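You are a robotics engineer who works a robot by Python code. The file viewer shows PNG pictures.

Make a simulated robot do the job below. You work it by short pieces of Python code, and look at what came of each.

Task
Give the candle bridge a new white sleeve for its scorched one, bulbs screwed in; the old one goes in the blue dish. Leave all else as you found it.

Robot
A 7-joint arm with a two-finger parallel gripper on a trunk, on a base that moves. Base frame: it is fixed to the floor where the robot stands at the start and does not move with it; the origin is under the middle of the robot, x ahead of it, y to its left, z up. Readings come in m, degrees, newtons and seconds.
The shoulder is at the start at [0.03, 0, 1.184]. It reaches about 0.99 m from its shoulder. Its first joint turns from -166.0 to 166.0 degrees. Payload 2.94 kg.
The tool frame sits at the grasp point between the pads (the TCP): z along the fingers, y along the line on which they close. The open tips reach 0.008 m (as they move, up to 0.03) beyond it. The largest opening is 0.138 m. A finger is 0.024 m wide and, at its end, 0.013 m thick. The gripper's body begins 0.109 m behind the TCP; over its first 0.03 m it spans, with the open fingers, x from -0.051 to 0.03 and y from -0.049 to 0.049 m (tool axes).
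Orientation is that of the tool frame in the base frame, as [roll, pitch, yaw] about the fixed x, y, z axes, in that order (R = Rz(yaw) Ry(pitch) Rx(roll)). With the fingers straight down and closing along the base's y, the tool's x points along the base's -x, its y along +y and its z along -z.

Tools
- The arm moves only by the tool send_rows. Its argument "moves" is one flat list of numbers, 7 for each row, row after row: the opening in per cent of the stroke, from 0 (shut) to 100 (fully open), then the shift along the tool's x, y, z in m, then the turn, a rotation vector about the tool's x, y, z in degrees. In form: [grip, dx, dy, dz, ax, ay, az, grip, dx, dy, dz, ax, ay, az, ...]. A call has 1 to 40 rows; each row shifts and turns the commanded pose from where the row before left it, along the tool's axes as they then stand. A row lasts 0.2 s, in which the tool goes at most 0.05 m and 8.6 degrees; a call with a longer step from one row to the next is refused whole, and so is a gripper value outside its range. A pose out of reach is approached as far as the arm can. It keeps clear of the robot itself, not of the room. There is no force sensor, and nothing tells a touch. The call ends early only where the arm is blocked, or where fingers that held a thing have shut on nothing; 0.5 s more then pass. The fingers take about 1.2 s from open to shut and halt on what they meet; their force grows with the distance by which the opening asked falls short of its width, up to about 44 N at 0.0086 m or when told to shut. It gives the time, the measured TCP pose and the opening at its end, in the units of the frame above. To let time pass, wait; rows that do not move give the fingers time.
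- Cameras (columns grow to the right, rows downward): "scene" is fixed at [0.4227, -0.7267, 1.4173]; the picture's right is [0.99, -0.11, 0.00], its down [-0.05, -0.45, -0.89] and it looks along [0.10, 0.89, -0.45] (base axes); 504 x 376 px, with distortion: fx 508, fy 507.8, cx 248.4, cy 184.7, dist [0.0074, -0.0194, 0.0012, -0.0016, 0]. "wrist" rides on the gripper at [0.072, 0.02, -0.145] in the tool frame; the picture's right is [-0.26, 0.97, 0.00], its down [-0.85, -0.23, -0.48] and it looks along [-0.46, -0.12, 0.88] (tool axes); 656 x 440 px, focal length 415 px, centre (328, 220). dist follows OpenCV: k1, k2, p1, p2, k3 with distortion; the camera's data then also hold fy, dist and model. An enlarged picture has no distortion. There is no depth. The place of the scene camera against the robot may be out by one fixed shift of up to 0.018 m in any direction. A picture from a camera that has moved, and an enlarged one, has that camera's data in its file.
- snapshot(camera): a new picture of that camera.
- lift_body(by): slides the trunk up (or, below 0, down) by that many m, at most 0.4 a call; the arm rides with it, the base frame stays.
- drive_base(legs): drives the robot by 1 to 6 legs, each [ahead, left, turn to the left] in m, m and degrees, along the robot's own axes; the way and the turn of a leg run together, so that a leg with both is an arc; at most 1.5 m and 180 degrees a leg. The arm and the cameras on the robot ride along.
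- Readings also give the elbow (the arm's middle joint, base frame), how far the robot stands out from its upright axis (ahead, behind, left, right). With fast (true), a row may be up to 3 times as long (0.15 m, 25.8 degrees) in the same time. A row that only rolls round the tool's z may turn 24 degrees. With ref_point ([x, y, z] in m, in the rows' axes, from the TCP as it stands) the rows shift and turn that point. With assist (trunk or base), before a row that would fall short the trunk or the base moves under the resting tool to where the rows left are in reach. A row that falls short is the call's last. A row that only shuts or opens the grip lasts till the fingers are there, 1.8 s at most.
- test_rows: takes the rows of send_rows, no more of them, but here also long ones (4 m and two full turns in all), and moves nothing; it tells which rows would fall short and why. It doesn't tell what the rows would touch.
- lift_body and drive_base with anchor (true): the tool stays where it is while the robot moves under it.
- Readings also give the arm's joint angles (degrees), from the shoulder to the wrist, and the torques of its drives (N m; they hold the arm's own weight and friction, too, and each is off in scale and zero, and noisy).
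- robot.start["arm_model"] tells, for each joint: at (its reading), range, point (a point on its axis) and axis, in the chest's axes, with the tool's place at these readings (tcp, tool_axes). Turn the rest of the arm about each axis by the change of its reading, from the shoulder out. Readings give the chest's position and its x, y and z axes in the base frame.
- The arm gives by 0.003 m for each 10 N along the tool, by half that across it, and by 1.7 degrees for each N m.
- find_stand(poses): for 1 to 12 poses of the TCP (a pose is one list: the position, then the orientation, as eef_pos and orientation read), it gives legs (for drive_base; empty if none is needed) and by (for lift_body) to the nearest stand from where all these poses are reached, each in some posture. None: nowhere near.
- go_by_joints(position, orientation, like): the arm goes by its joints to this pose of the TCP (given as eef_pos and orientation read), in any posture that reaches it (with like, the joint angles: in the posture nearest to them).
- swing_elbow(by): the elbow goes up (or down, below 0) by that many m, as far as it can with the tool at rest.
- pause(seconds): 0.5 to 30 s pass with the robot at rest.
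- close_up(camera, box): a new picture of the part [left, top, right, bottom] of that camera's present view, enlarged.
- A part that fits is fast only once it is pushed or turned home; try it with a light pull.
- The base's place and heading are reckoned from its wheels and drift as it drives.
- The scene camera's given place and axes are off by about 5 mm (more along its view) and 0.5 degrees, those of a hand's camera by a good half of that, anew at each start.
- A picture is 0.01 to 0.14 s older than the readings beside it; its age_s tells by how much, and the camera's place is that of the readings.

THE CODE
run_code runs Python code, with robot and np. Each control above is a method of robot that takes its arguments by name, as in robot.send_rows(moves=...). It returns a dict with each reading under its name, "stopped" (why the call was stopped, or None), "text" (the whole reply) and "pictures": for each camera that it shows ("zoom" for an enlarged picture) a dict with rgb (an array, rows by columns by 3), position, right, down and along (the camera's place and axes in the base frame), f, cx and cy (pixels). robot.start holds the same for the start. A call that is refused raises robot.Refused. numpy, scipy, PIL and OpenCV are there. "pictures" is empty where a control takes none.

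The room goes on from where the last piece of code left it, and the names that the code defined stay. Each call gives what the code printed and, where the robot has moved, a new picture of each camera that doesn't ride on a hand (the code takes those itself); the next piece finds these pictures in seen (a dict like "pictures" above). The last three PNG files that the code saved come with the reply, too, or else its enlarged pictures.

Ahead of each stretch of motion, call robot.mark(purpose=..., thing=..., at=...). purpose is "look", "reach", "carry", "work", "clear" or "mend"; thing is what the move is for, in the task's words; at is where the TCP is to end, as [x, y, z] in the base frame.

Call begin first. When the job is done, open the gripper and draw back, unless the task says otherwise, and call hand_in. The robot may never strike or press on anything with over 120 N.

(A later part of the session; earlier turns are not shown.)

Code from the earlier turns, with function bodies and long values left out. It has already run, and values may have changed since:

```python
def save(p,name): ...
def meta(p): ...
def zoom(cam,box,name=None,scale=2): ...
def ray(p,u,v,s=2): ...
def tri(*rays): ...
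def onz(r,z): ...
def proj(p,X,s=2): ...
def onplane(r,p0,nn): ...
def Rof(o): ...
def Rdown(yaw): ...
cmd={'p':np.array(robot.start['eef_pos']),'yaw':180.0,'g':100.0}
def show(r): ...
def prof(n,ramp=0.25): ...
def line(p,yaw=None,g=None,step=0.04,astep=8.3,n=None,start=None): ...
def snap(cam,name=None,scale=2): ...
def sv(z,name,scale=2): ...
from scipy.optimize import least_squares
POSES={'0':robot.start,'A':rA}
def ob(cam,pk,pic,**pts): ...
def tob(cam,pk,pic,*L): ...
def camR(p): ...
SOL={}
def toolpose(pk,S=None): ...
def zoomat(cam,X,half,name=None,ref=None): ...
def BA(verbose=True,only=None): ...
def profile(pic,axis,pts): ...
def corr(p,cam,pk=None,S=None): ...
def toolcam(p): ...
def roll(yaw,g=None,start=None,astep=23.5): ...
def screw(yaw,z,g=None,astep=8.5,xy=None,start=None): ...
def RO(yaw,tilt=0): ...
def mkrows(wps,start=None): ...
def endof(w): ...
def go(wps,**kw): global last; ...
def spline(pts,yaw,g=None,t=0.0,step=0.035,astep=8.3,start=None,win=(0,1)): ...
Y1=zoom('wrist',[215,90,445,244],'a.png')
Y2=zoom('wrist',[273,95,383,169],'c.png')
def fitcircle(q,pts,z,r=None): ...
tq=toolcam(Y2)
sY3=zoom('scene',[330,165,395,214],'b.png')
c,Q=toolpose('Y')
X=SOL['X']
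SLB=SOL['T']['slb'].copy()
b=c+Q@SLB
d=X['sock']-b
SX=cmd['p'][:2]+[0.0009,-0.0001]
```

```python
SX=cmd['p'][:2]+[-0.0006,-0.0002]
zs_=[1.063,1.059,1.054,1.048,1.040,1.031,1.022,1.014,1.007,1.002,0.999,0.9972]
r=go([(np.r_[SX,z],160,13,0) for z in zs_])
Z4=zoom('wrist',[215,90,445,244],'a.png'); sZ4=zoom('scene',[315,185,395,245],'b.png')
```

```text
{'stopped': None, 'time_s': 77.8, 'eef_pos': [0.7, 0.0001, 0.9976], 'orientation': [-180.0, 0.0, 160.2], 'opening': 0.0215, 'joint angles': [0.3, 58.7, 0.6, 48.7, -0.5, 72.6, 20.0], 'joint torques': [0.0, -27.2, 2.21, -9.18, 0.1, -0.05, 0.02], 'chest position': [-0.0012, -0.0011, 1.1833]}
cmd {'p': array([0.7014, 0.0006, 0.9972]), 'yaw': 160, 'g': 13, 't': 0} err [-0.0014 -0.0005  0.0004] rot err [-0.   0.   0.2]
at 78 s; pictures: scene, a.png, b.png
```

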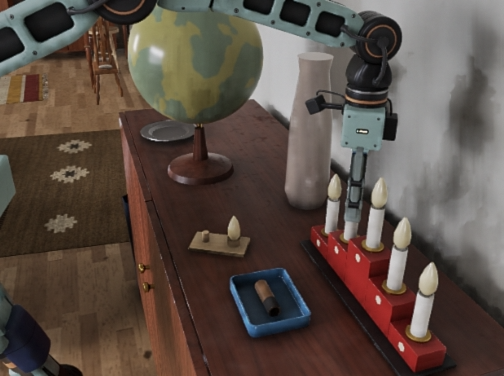

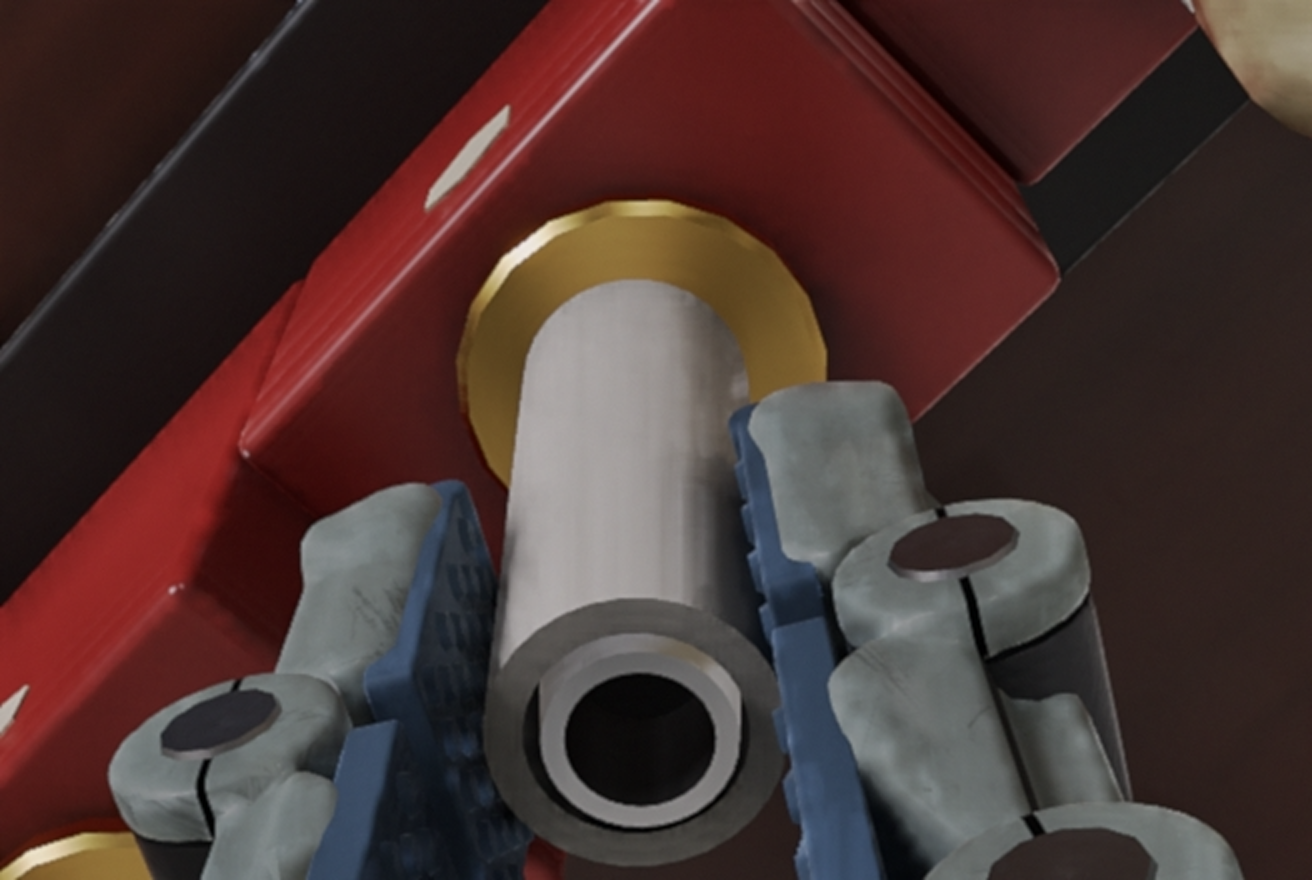

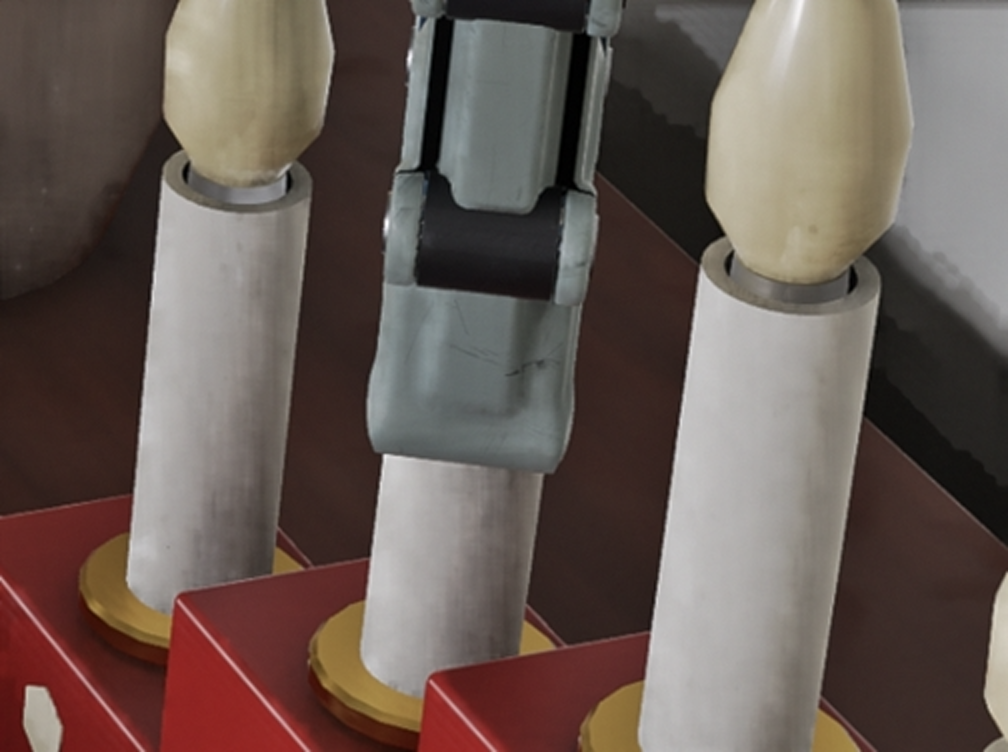

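```python
robot.mark(purpose='clear',thing='new white sleeve',at=[0.701,0.000,1.04])
w0=[(cmd['p'].copy(),160,27,0)]+[(np.r_[SX,z],160,27,0) for z in (1.004,1.019,1.04)]
go(w0)
PB=np.array([0.5055,0.1002,0.962])
robot.mark(purpose='reach',thing='bulb in its rest',at=[0.505,0.100,0.905])
w=spline([np.r_[SX,1.085],[0.60,0.03,1.10],PB+[0,0,0.09],PB],258,27,0,win=(0.05,1))
for x in w: print(x[0],[round(float(v)) for v in x[1:]])
rA2=go(w); POSES.pop('Z'); POSES['a']=rA2
a1=zoom('wrist',[210,100,450,261],'a.png'); sa=zoom('scene',[180,175,285,253],'b.png'); sa2=zoom('scene',[315,185,395,245],'c.png')
```

```text
{'stopped': None, 'time_s': 79.3, 'eef_pos': [0.6989, 0.0002, 1.0417], 'orientation': [-180.0, 0.0, 160.2], 'opening': 0.0369, 'joint angles': [0.2, 56.7, 0.5, 45.3, -0.5, 77.9, 20.0], 'joint torques': [0.73, -26.01, 2.31, -9.7, 0.15, 0.17, 0.01], 'chest position': [-0.0011, -0.0011, 1.1833]}
cmd {'p': array([0.7014, 0.0006, 1.04  ]), 'yaw': 160, 'g': 27, 't': 0} err [-0.0025 -0.0004  0.0017] rot err [-0.   0.   0.2]
[0.7006 0.0008 1.0461] [160, 27, 0]
[0.6954 0.0025 1.0564] [161, 27, 0]
[0.6824 0.0071 1.0668] [167, 27, 0]
[0.6627 0.0148 1.0738] [175, 27, 0]
[0.6422 0.0236 1.0762] [183, 27, 0]
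[0.6219 0.033  1.0754] [191, 27, 0]
[0.602  0.0428 1.0718] [199, 27, 0]
[0.5829 0.0528 1.0658] [206, 27, 0]
[0.5648 0.0629 1.0573] [214, 27, 0]
[0.5479 0.0727 1.0463] [222, 27, 0]
[0.5329 0.0819 1.0325] [230, 27, 0]
[0.5203 0.09   1.0158] [238, 27, 0]
[0.5112 0.0962 0.9964] [246, 27, 0]
[0.5069 0.0991 0.9798] [252, 27, 0]
[0.5057 0.1001 0.9682] [256, 27, 0]
[0.5055 0.1002 0.962 ] [258, 27, 0]
{'stopped': None, 'time_s': 82.9, 'eef_pos': [0.5048, 0.0992, 0.9623], 'orientation': [180.0, -0.2, -102.0], 'opening': 0.0369, 'joint angles': [5.1, 34.4, 21.9, 104.7, -17.9, 44.3, -51.7], 'joint torques': [0.65, -18.84, 5.51, -7.24, 0.17, 0.08, -0.03], 'chest position': [-0.0011, -0.0011, 1.1838]}
cmd {'p': array([0.5055, 0.1002, 0.962 ]), 'yaw': 258.0, 'g': 27, 't': 0.0} err [-0.0007 -0.001   0.0003] rot err [-0.1956  0.0416  0.    ]
at 83 s; pictures: scene, a.png, b.png, c.png
```

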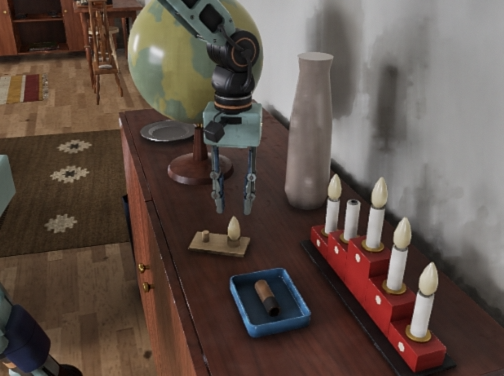

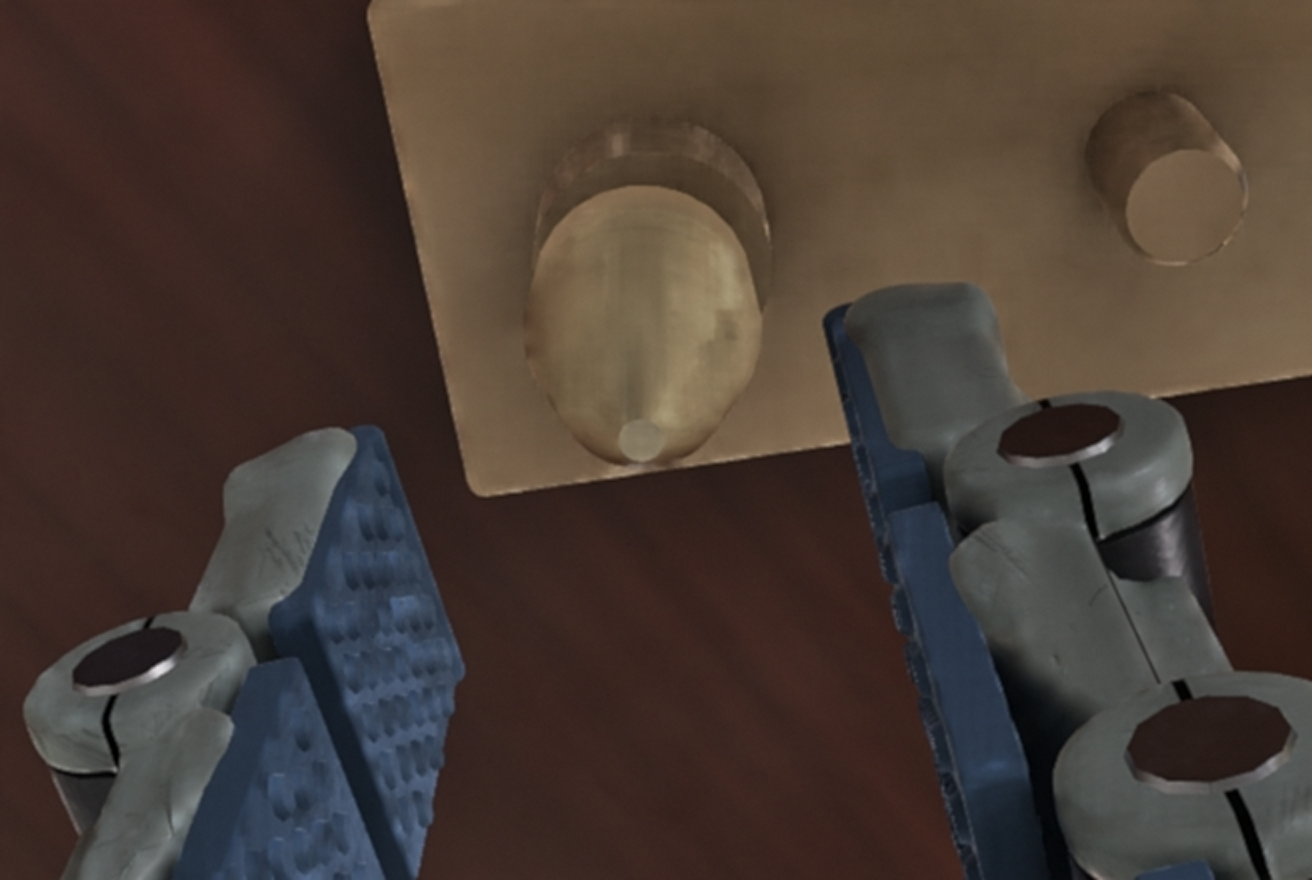

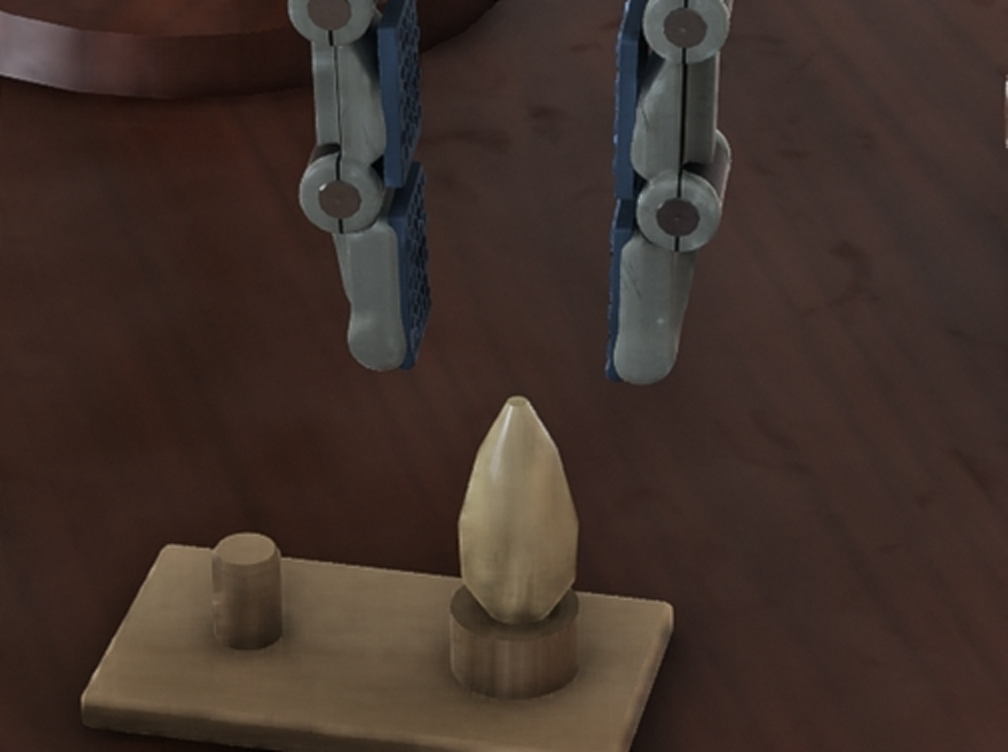

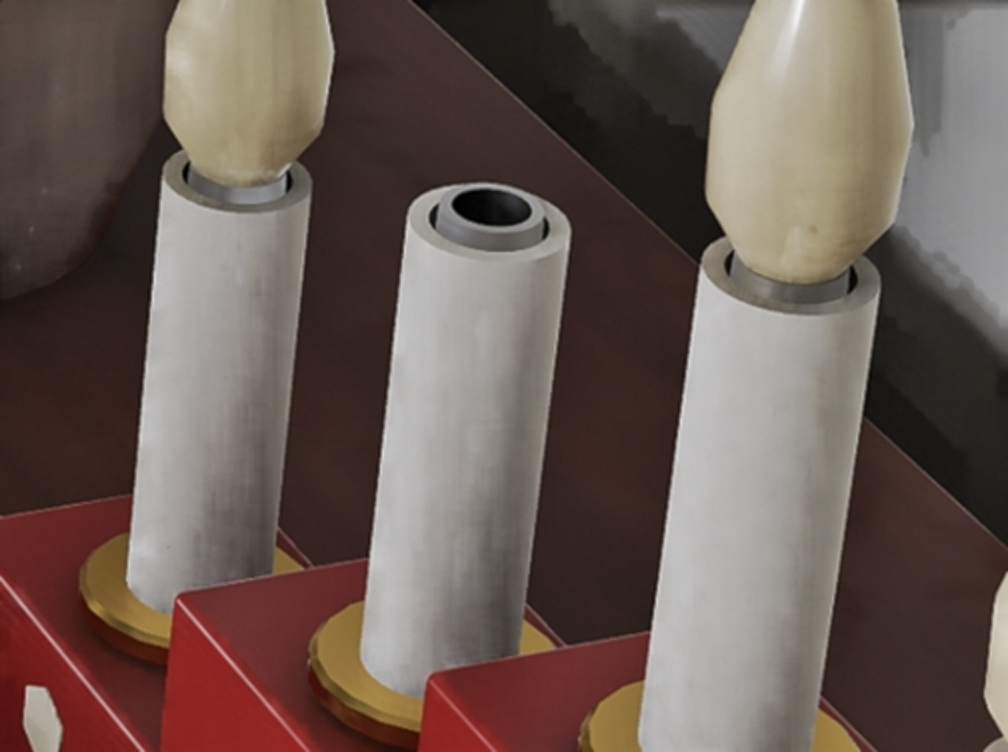

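```python
ob('w','a',a1,tipH=(640,440))
tob('w','a',a1,('capa',1,-1,(128,657)),('capa',1,1,(1059,432)),('mida',1,1,(1210,739)))
tob('s','a',sa,('capa',1,1,(339,199)),('capa',1,-1,(678,217)),('mida',1,-1,(684,28)))
BA(False)
c,Q=toolpose('a'); X=SOL['X']; d=X['tipH']-c; print(c,X['tipH'],d)
if np.abs(d[:2]).max()<0.003:
    TB=cmd['p']+d-[0,0,0.0155]
    rb=go(spline([TB],262,27,0,step=0.018)+[(TB,262,27,0),(TB,262,14.5,0)])
    b1=zoom('wrist',[210,100,450,261],'a.png'); sb_=zoom('scene',[190,200,260,252],'b.png')
```

```text
res ('w', '0', 'b1tbn') [ 0.5109 -0.2671]
res ('w', 'A', 'rootA', 1, 1) [-0.054   0.7242]
res ('s', 'A', 'tipA', -1, 1) [-0.5394 -0.1048]
cost 20.80013289752792 168
s [ 0.014   0.0051  0.0051 -0.001   0.0035 -0.0058  0.0016] 
w [ 0.0004 -0.0034 -0.0007  0.0013 -0.001  -0.0024 -0.0015] [0.0002 0.0005 0.001  0.0013 0.0012 0.0013 0.0021]
pose 0 [ 0.0001  0.0004 -0.     -0.     -0.0001  0.0013]
pose A [ 0.     -0.0007  0.0004  0.0011  0.0005 -0.0002]
pose B [-0.0002  0.0001 -0.0002  0.001   0.0003 -0.0009]
pose C [ 0.0002 -0.0002 -0.001   0.0003  0.0002  0.    ]
pose P [ 0.0001  0.0009 -0.0004 -0.0006 -0.0016 -0.0005]
pose Q [-0.0007 -0.0005  0.0002  0.0004  0.0001 -0.0003]
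pose S [ 0.0001  0.     -0.0001  0.     -0.0001  0.0001]
pose W [-0.0001  0.0002  0.001  -0.0001 -0.001  -0.0003]
pose Y [ 0.0005 -0.0005  0.0001  0.     -0.0003  0.0001]
pose a [-0.      0.0003  0.0001  0.      0.0005  0.0002]
[0.5048 0.0995 0.9624] [0.5048 0.0999 0.9196] [-0.      0.0004 -0.0427]
{'stopped': None, 'time_s': 85.0, 'eef_pos': [0.5054, 0.1002, 0.905], 'orientation': [-179.8, -0.3, -97.9], 'opening': 0.0232, 'joint angles': [3.3, 40.8, 19.8, 105.4, -22.0, 37.4, -52.4], 'joint torques': [-0.04, -19.57, 5.52, -5.98, 0.1, 0.09, -0.02], 'chest position': [-0.0012, -0.0011, 1.1838]}
cmd {'p': array([0.5055, 0.1006, 0.9038]), 'yaw': 262, 'g': 14.5, 't': 0} err [-0.0001 -0.0004  0.0012] rot err [-0.3248 -0.1566  0.1005]
at 85 s; pictures: scene, a.png, b.png
```

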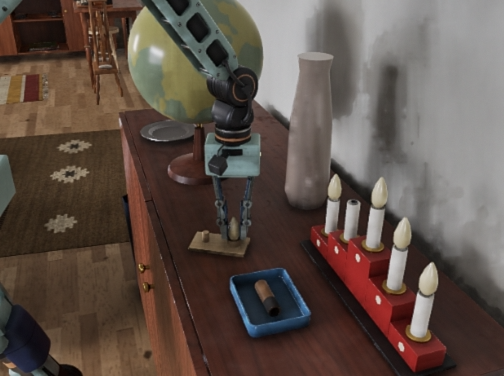

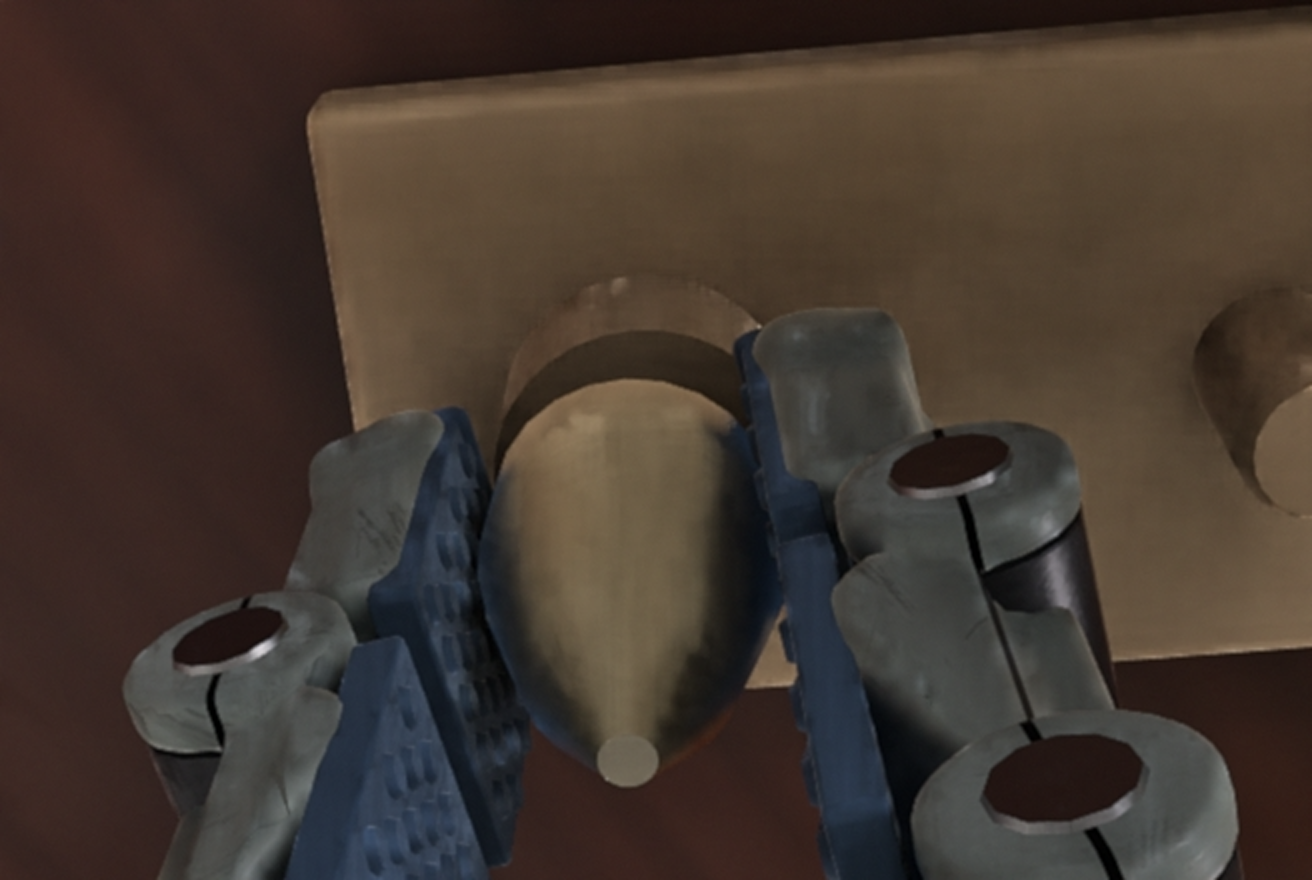

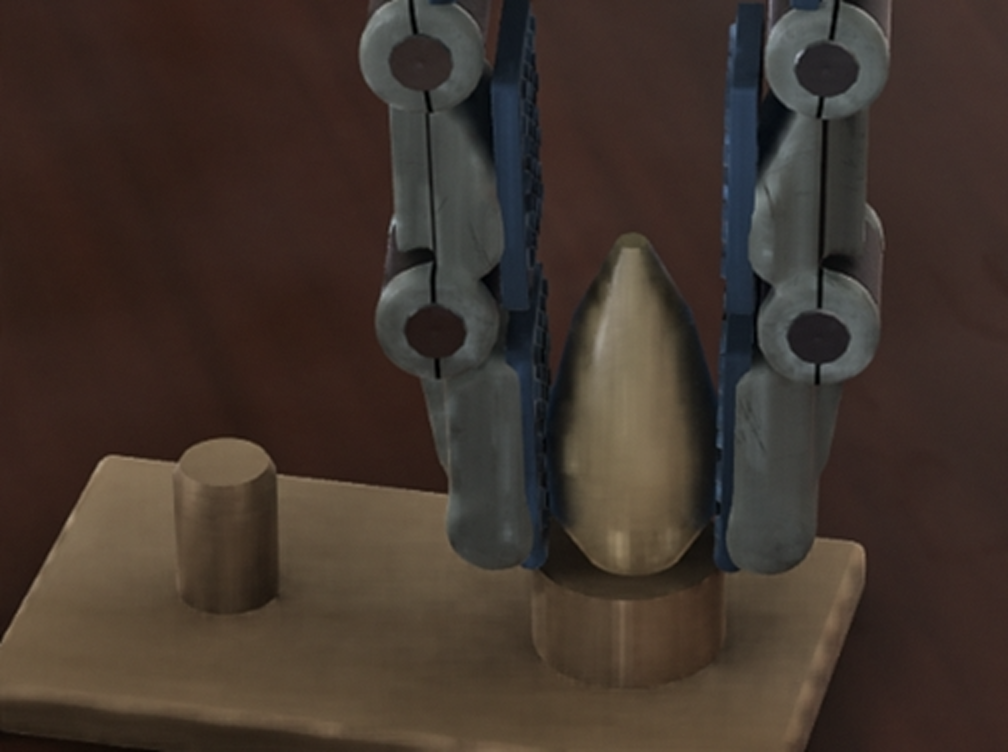

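```python
print('tip',onz(ray(toolcam(b1),627,761),-0.0155))
robot.mark(purpose='carry',thing='bulb, back to its socket',at=[0.700,0.000,1.034])
w0=[(TB+[0,0,z],262,14.5,0) for z in (0.003,0.010,0.021,0.035)]
PH=np.array([0.7005,0.0005,1.066])
w2_=spline([TB+[0,0,0.15],[0.63,0.02,1.115],PH+[0,0,0.03],PH],356,14.5,0,start=endof(w0))
w=w0+w2_
for x in w: print(x[0],round(x[1]))
t=robot.test_rows(moves=mkrows(w)); print(t['text'])
assert t['text'].startswith('every row') and all(np.diff([x[0][2] for x in w[:10]])>0)
rc=go(w); POSES['c']=rc
c1_=zoom('wrist',[210,100,450,261],'a.png'); sc=zoom('scene',[322,156,396,211],'b.png')
```

```text
tip [ 0.0011 -0.0002 -0.0155]
[0.5055 0.1006 0.9068] 262
[0.5055 0.1006 0.9138] 262
[0.5055 0.1006 0.9248] 262
[0.5055 0.1006 0.9388] 262
[0.5057 0.1005 0.9466] 264
[0.5075 0.0994 0.9621] 269
[0.5132 0.0957 0.9843] 276
[0.5241 0.089  1.0079] 284
[0.5386 0.0803 1.0288] 293
[0.5559 0.0702 1.0467] 301
[0.5754 0.0593 1.0617] 309
[0.5965 0.0478 1.0738] 317
[0.619  0.0361 1.0829] 325
[0.6426 0.0245 1.0884] 334
[0.667  0.0134 1.0892] 342
[0.6878 0.0049 1.0837] 349
[0.6987 0.0011 1.0736] 354
[0.7005 0.0005 1.066 ] 356
every row is in reach
{'stopped': None, 'time_s': 89.1, 'eef_pos': [0.6987, -0.0002, 1.0675], 'orientation': [180.0, -0.1, -4.1], 'opening': 0.0232, 'joint angles': [13.7, 60.1, 40.0, 42.9, -34.2, 84.9, -163.6], 'joint torques': [-0.06, -25.44, 7.69, -8.57, 0.15, 0.02, 0.04], 'chest position': [-0.0012, -0.0011, 1.1838]}
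cmd {'p': array([0.7005, 0.0005, 1.066 ]), 'yaw': 356.0, 'g': 14.5, 't': 0.0} err [-0.0018 -0.0007  0.0015] rot err [-0.0071 -0.0998 -0.1   ]
at 89 s; pictures: scene, a.png, b.png
```

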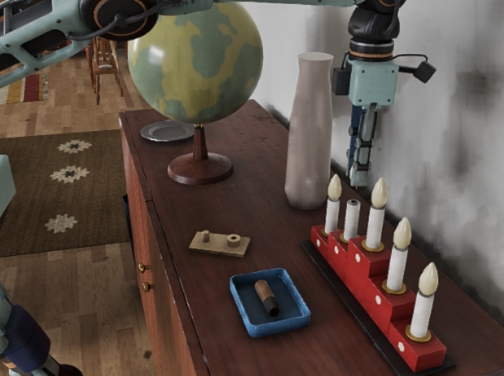

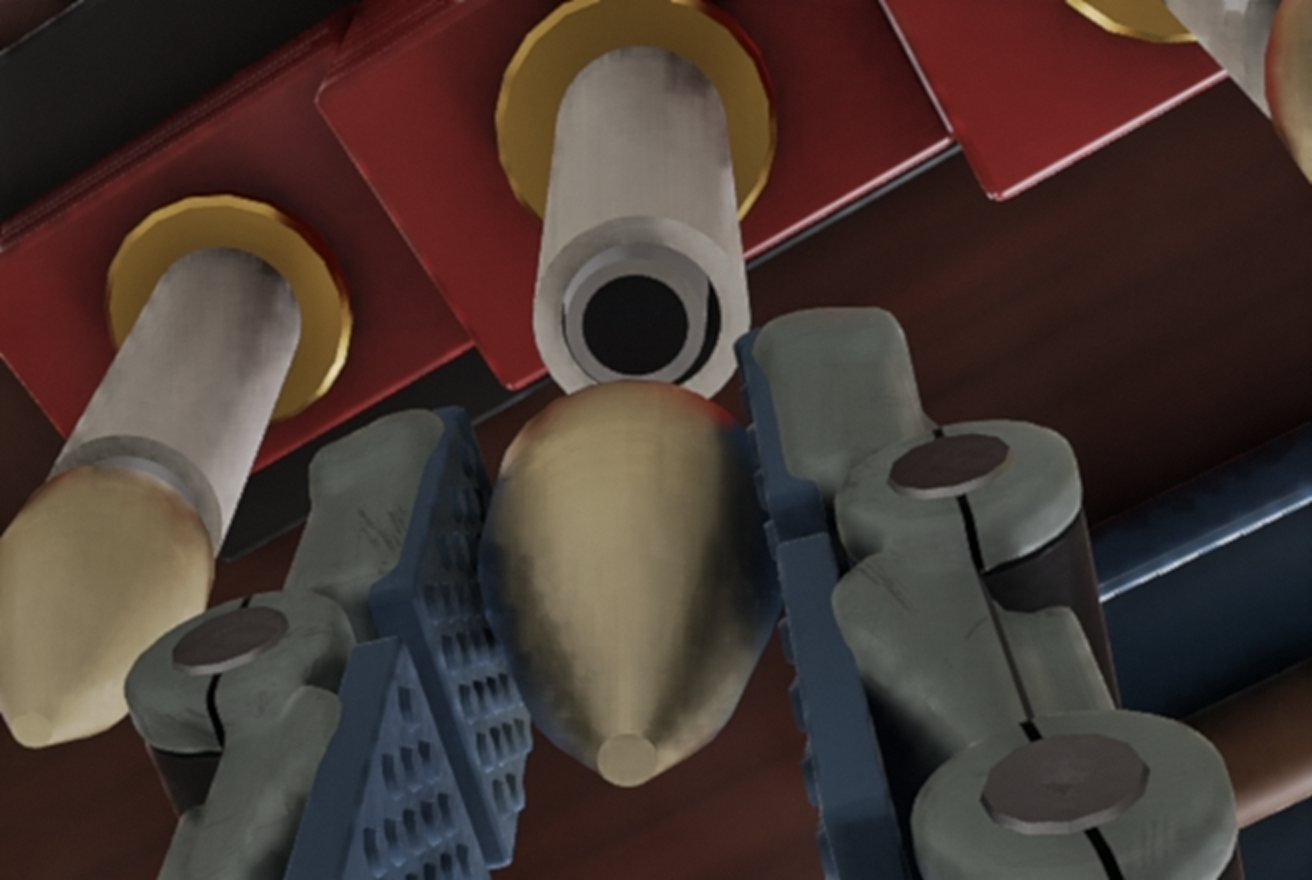

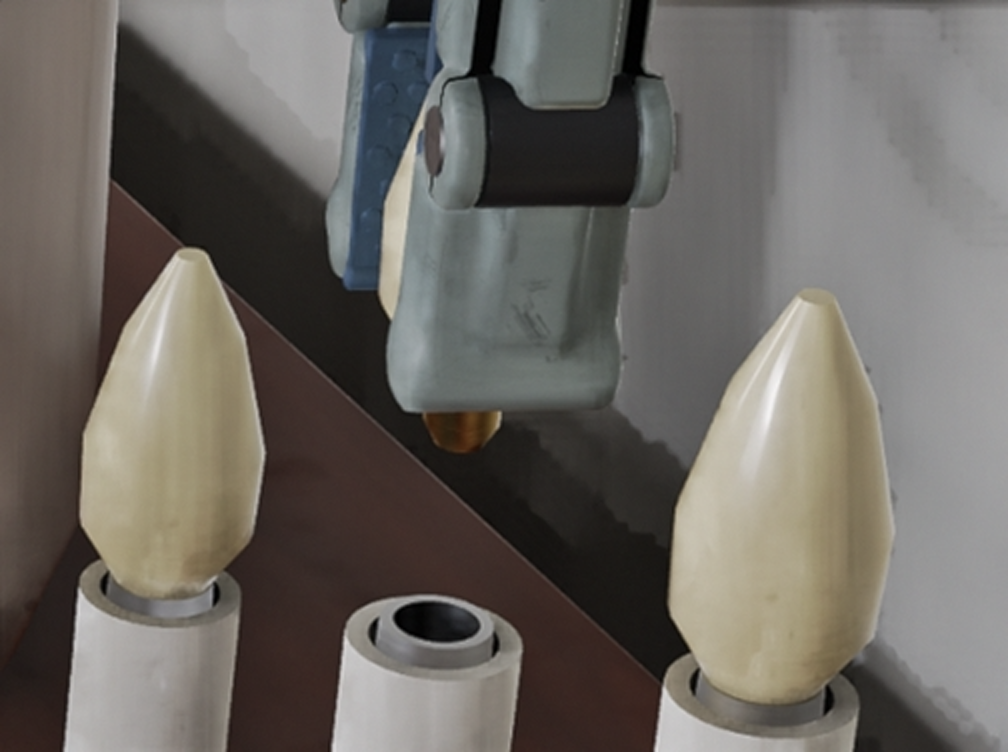

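```python
ob('w','c',c1_,sock=(635.5,325),tip5=(32,729),b4tff=(510,387),b3tff=(995,196),b4tfn=(950,138))
tob('s','c',sc,('capP',-1,1,(432,141)))
BA(False)
c,Q=toolpose('c'); X=SOL['X']; print(c,'sock in tool',Q.T@(X['sock']-c), X['sock']-c)
o,d=ray(corr(sc,'s'),459.5,443.5); capw=onplane((o,d),c,Q[:,1]); print('cap in tool',Q.T@(capw-c),'sock-cap',X['sock']-capw)
print(proj(corr(sc,'s'),np.r_[X['sock'][:2],capw[2]]))
```

```text
res ('w', '0', 'b1tbn') [ 0.5184 -0.2684]
res ('w', 'A', 'rootA', 1, 1) [-0.0464  0.7307]
res ('s', 'A', 'tipA', -1, 1) [-0.5451 -0.1167]
cost 22.882321575023685 180
s [ 0.0141  0.0051  0.0052 -0.001   0.0033 -0.006   0.0016] 
w [ 0.0003 -0.0034 -0.0007  0.0012 -0.0007 -0.0023 -0.0014] [0.0002 0.0005 0.001  0.0013 0.0012 0.0013 0.002 ]
pose 0 [ 0.0001  0.0004 -0.     -0.0001 -0.0002  0.0014]
pose A [-0.     -0.0006  0.0006  0.0009  0.0006 -0.0001]
pose B [-0.0003  0.0002 -0.0001  0.0012  0.0002 -0.0008]
pose C [ 0.0001 -0.0001 -0.0009  0.0003  0.0001  0.    ]
pose P [-0.      0.0008 -0.0001 -0.0007 -0.0018 -0.0007]
pose Q [-0.0007 -0.0005  0.0004  0.0003  0.     -0.0002]
pose S [ 0.0002 -0.0001 -0.0001  0.0002 -0.0001  0.    ]
pose W [-0.0002  0.0002  0.0011 -0.0001 -0.001  -0.0003]
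pose Y [ 0.0005 -0.0007 -0.0001  0.0004 -0.0004  0.0002]
pose a [-0.0001  0.0003  0.0002  0.      0.0004  0.0002]
pose c [ 0.0003 -0.0001 -0.0011 -0.0004  0.     -0.0001]
[ 0.699  -0.0003  1.0664] sock in tool [ 0.0006 -0.0003  0.0697] [ 0.0008  0.0002 -0.0697]
cap in tool [ 0.0008 -0.      0.0447] sock-cap [-0.0002  0.0003 -0.0249]
[457.5576 442.5288]
at 89 s; pictures: none, as the robot has not moved
```

```python
BX=cmd['p'][:2]+[-0.0001,0.0003]
robot.mark(purpose='carry',thing='bulb, into its socket',at=[0.700,0.000,1.034])
rd=go([(np.r_[BX,z],356,14.5,0) for z in (1.061,1.052,1.045,1.041,1.038,1.0355,1.0335)])
d1_=zoom('wrist',[190,140,470,328],'a.png'); sd_=zoom('scene',[325,170,385,215],'b.png')
```

```text
{'stopped': None, 'time_s': 90.6, 'eef_pos': [0.6985, 0.0003, 1.0342], 'orientation': [-179.9, -0.4, -4.2], 'opening': 0.0232, 'joint angles': [14.7, 61.0, 39.5, 46.9, -34.4, 80.4, -162.5], 'joint torques': [0.44, -25.62, 7.6, -7.57, 0.12, 0.26, -0.07], 'chest position': [-0.0009, -0.0011, 1.1838]}
cmd {'p': array([0.7004, 0.0008, 1.0335]), 'yaw': 356, 'g': 14.5, 't': 0} err [-0.0019 -0.0005  0.0007] rot err [ 0.0711 -0.4061 -0.1997]
at 91 s; pictures: scene, a.png, b.png
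```

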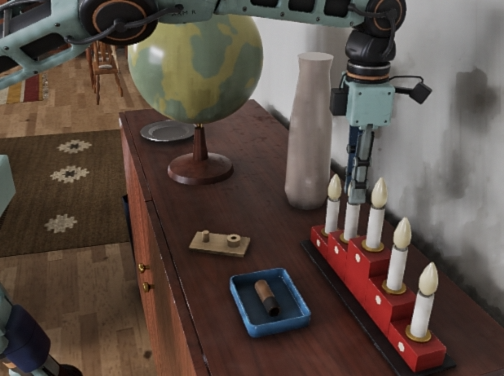

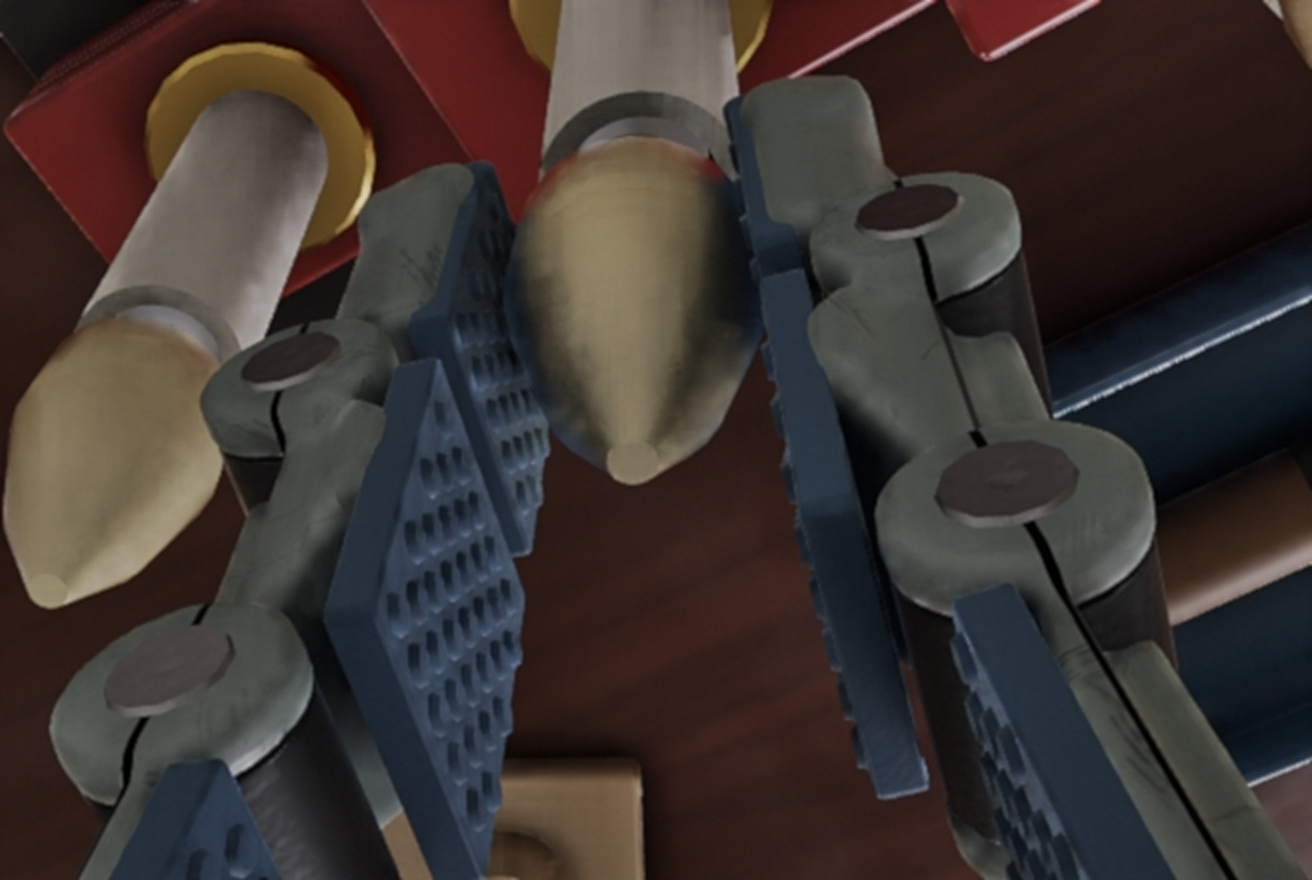

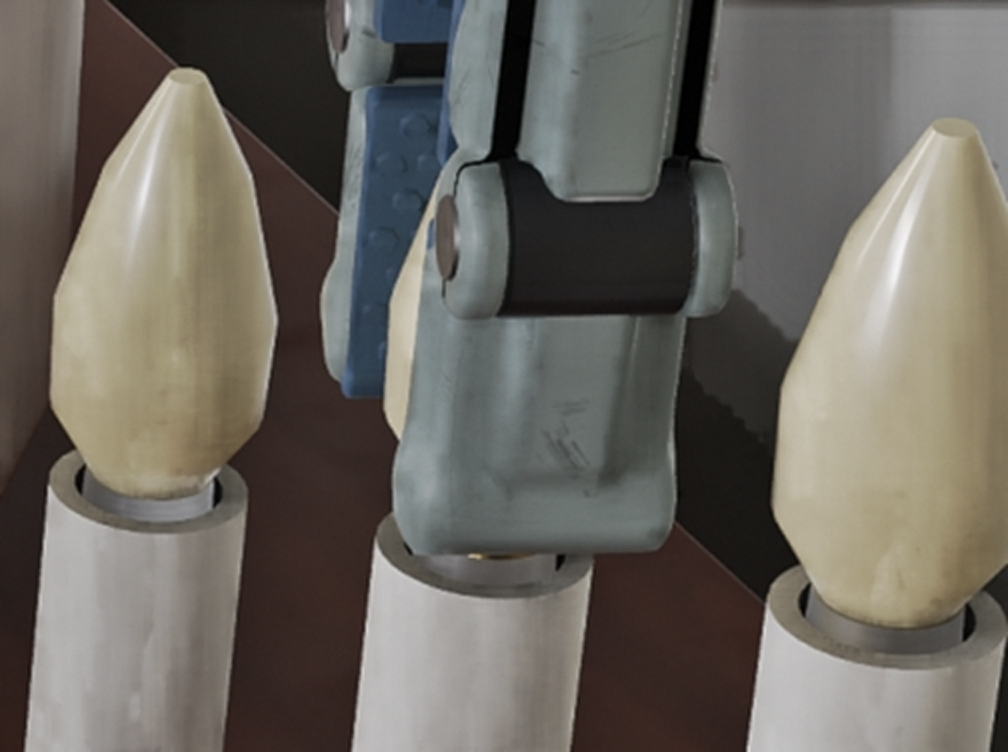

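```python
AXC=np.array([0.7011,0.0007])
def screw2(yaw,z,off=0.0,g=None,astep=8.5,start=None):
    s=start or cmd; g=s['g'] if g is None else g
    n=int(np.ceil(abs(yaw-s['yaw'])/astep)); w=[]
    for i in range(n):
        f=(i+1)/n; y=s['yaw']+(yaw-s['yaw'])*f
        w.append((np.r_[AXC-off*Rdown(y)[:2,0],s['p'][2]+(z-s['p'][2])*f],y,g,0))
    return w
robot.mark(purpose='work',thing='screw the bulb in',at=[0.700,0.000,1.031])
re_=go(screw2(250,1.0324,0.0007))
e1=zoom('wrist',[190,140,470,328],'a.png'); se=zoom('scene',[325,170,385,215],'b.png')
```

```text
{'stopped': None, 'time_s': 93.6, 'eef_pos': [0.6996, 0.0015, 1.0332], 'orientation': [-179.8, 0.2, -110.1], 'opening': 0.0232, 'joint angles': [9.0, 58.6, 23.8, 46.0, -20.6, 78.2, -61.8], 'joint torques': [-0.55, -24.89, 4.98, -7.3, 0.16, 0.44, 0.01], 'chest position': [-0.0013, -0.001, 1.1835]}
cmd {'p': array([0.7013, 0.0014, 1.0324]), 'yaw': 250.0, 'g': 14.5, 't': 0} err [-0.0017  0.0001  0.0008] rot err [ 0.1193 -0.2564 -0.1003]
at 94 s; pictures: scene, a.png, b.png
```

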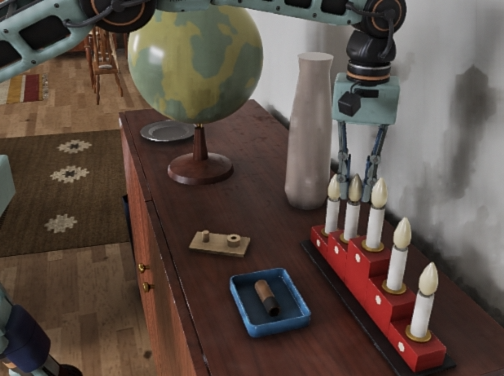

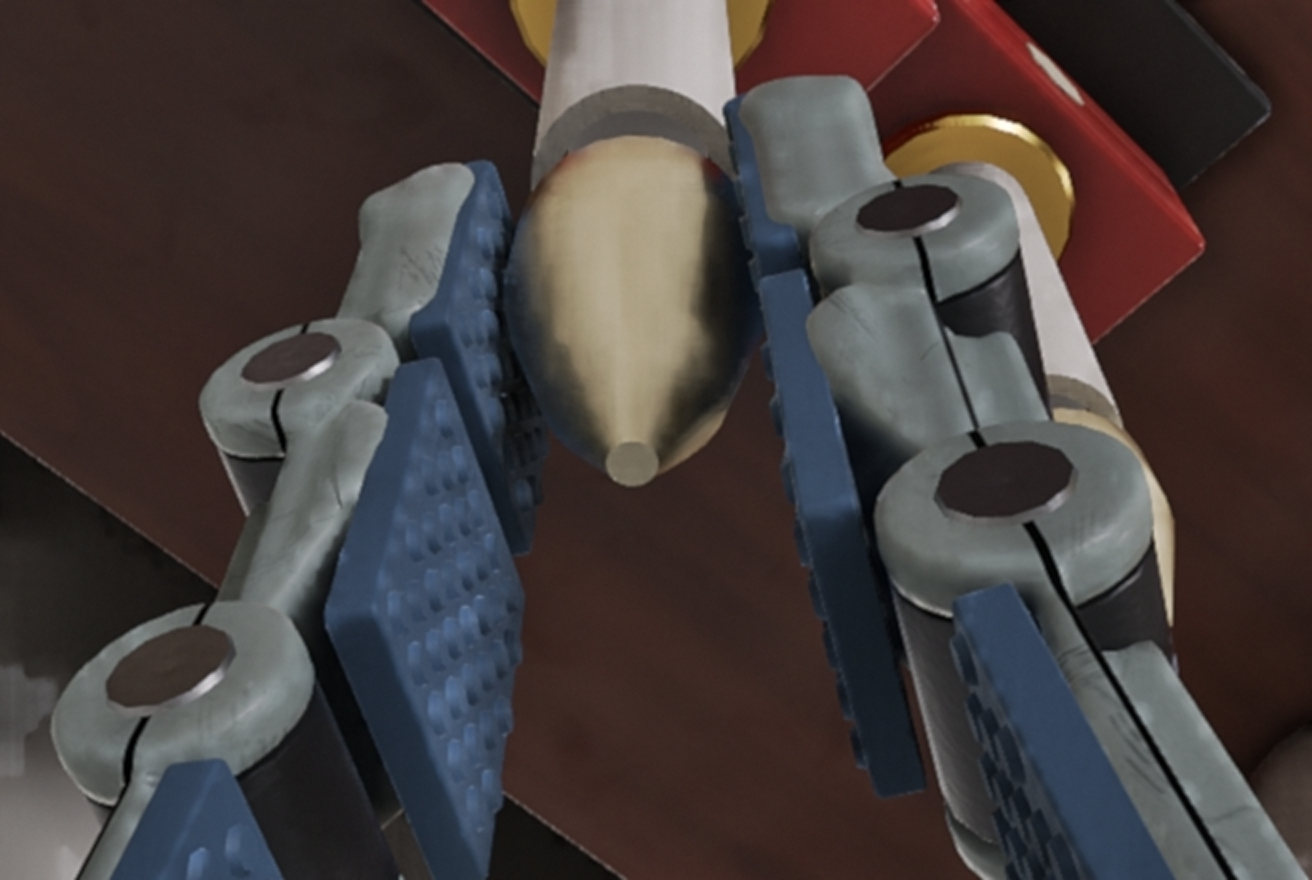

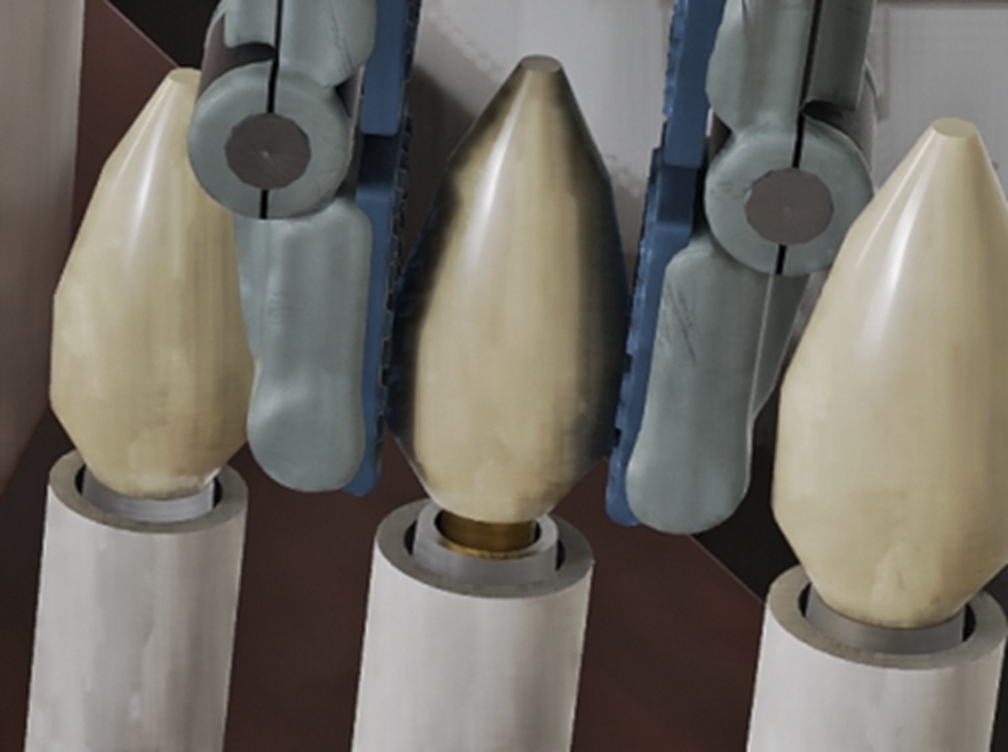

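```python
robot.mark(purpose='work',thing='screw the bulb in',at=[0.700,0.000,1.031])
rf=go(screw2(12,1.0313,0.0008))
f1=zoom('wrist',[190,140,470,328],'a.png'); sf=zoom('scene',[325,170,385,215],'b.png')
```

```text
{'stopped': None, 'time_s': 99.5, 'eef_pos': [0.6991, -0.0001, 1.032], 'orientation': [-180.0, 0.1, 11.9], 'opening': 0.0232, 'joint angles': [-6.3, 57.8, -16.1, 46.2, 13.9, 77.4, 162.4], 'joint torques': [-1.38, -26.92, 0.68, -8.81, 0.51, -0.01, -0.03], 'chest position': [-0.0007, -0.0006, 1.1836]}
cmd {'p': array([0.7003, 0.0005, 1.0313]), 'yaw': 12.0, 'g': 14.5, 't': 0} err [-0.0012 -0.0006  0.0007] rot err [-0.0207  0.0978 -0.1   ]
at 99 s; pictures: scene, a.png, b.png
```

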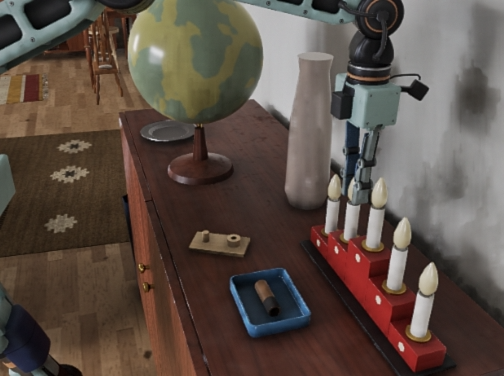

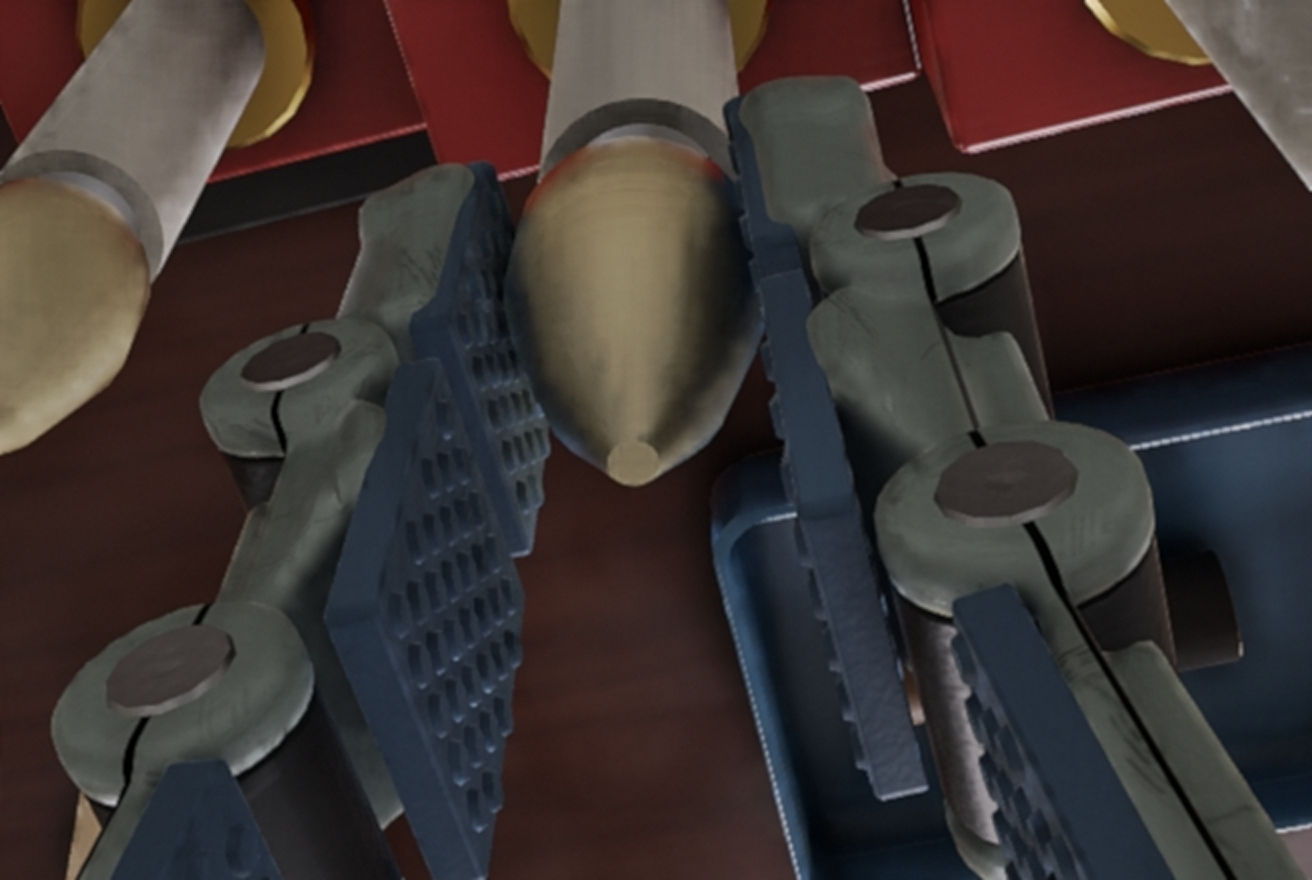

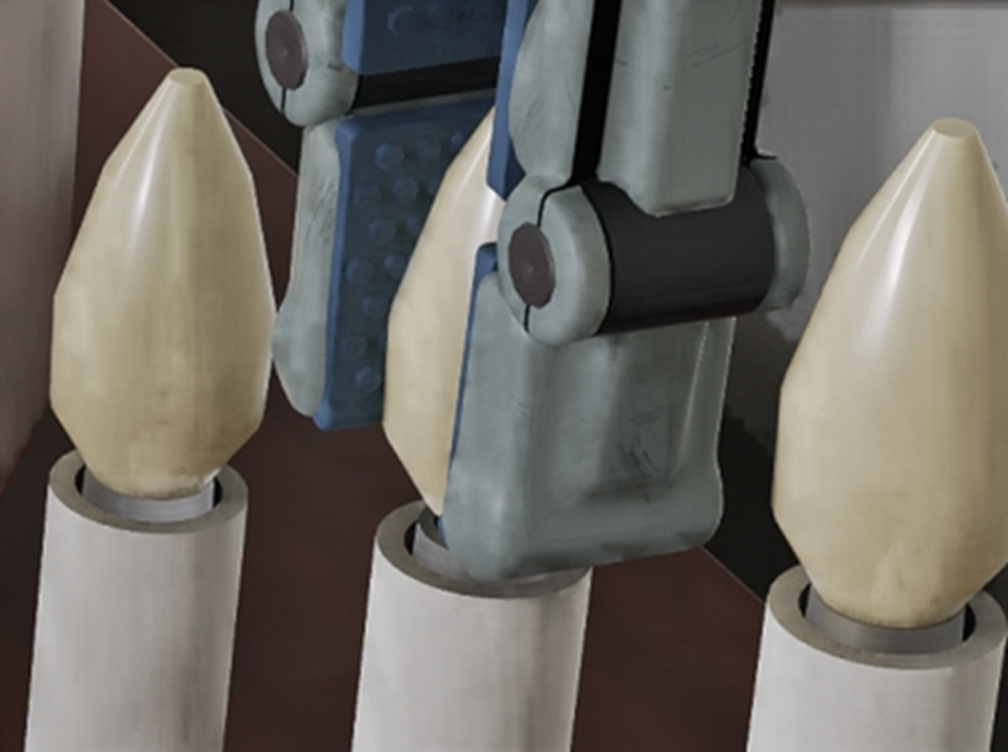

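```python
robot.mark(purpose='work',thing='grip the bulb anew to screw it further in',at=[0.700,0.000,1.031])
p=np.r_[0.7009,0.0008,1.0316]
w=[(p,12,14.5,0),(p,12,27,0)]; w+=roll(320,start=endof(w))
rg=go(w)
g1=zoom('wrist',[190,140,470,328],'a.png'); sg=zoom('scene',[325,170,385,215],'b.png')
```

```text
{'stopped': None, 'time_s': 103.8, 'eef_pos': [0.6993, 0.0002, 1.0323], 'orientation': [179.9, -0.1, -39.6], 'opening': 0.0372, 'joint angles': [12.9, 60.5, 34.8, 46.1, -30.3, 80.0, -128.6], 'joint torques': [-0.17, -26.26, 6.95, -8.22, 0.09, 0.02, 0.04], 'chest position': [0.0, -0.001, 1.1833]}
cmd {'p': array([0.7009, 0.0008, 1.0316]), 'yaw': np.float64(320.0), 'g': 27, 't': 0.0} err [-0.0016 -0.0006  0.0007] rot err [-0.1408 -0.0128  0.3999]
at 104 s; pictures: scene, a.png, b.png
```

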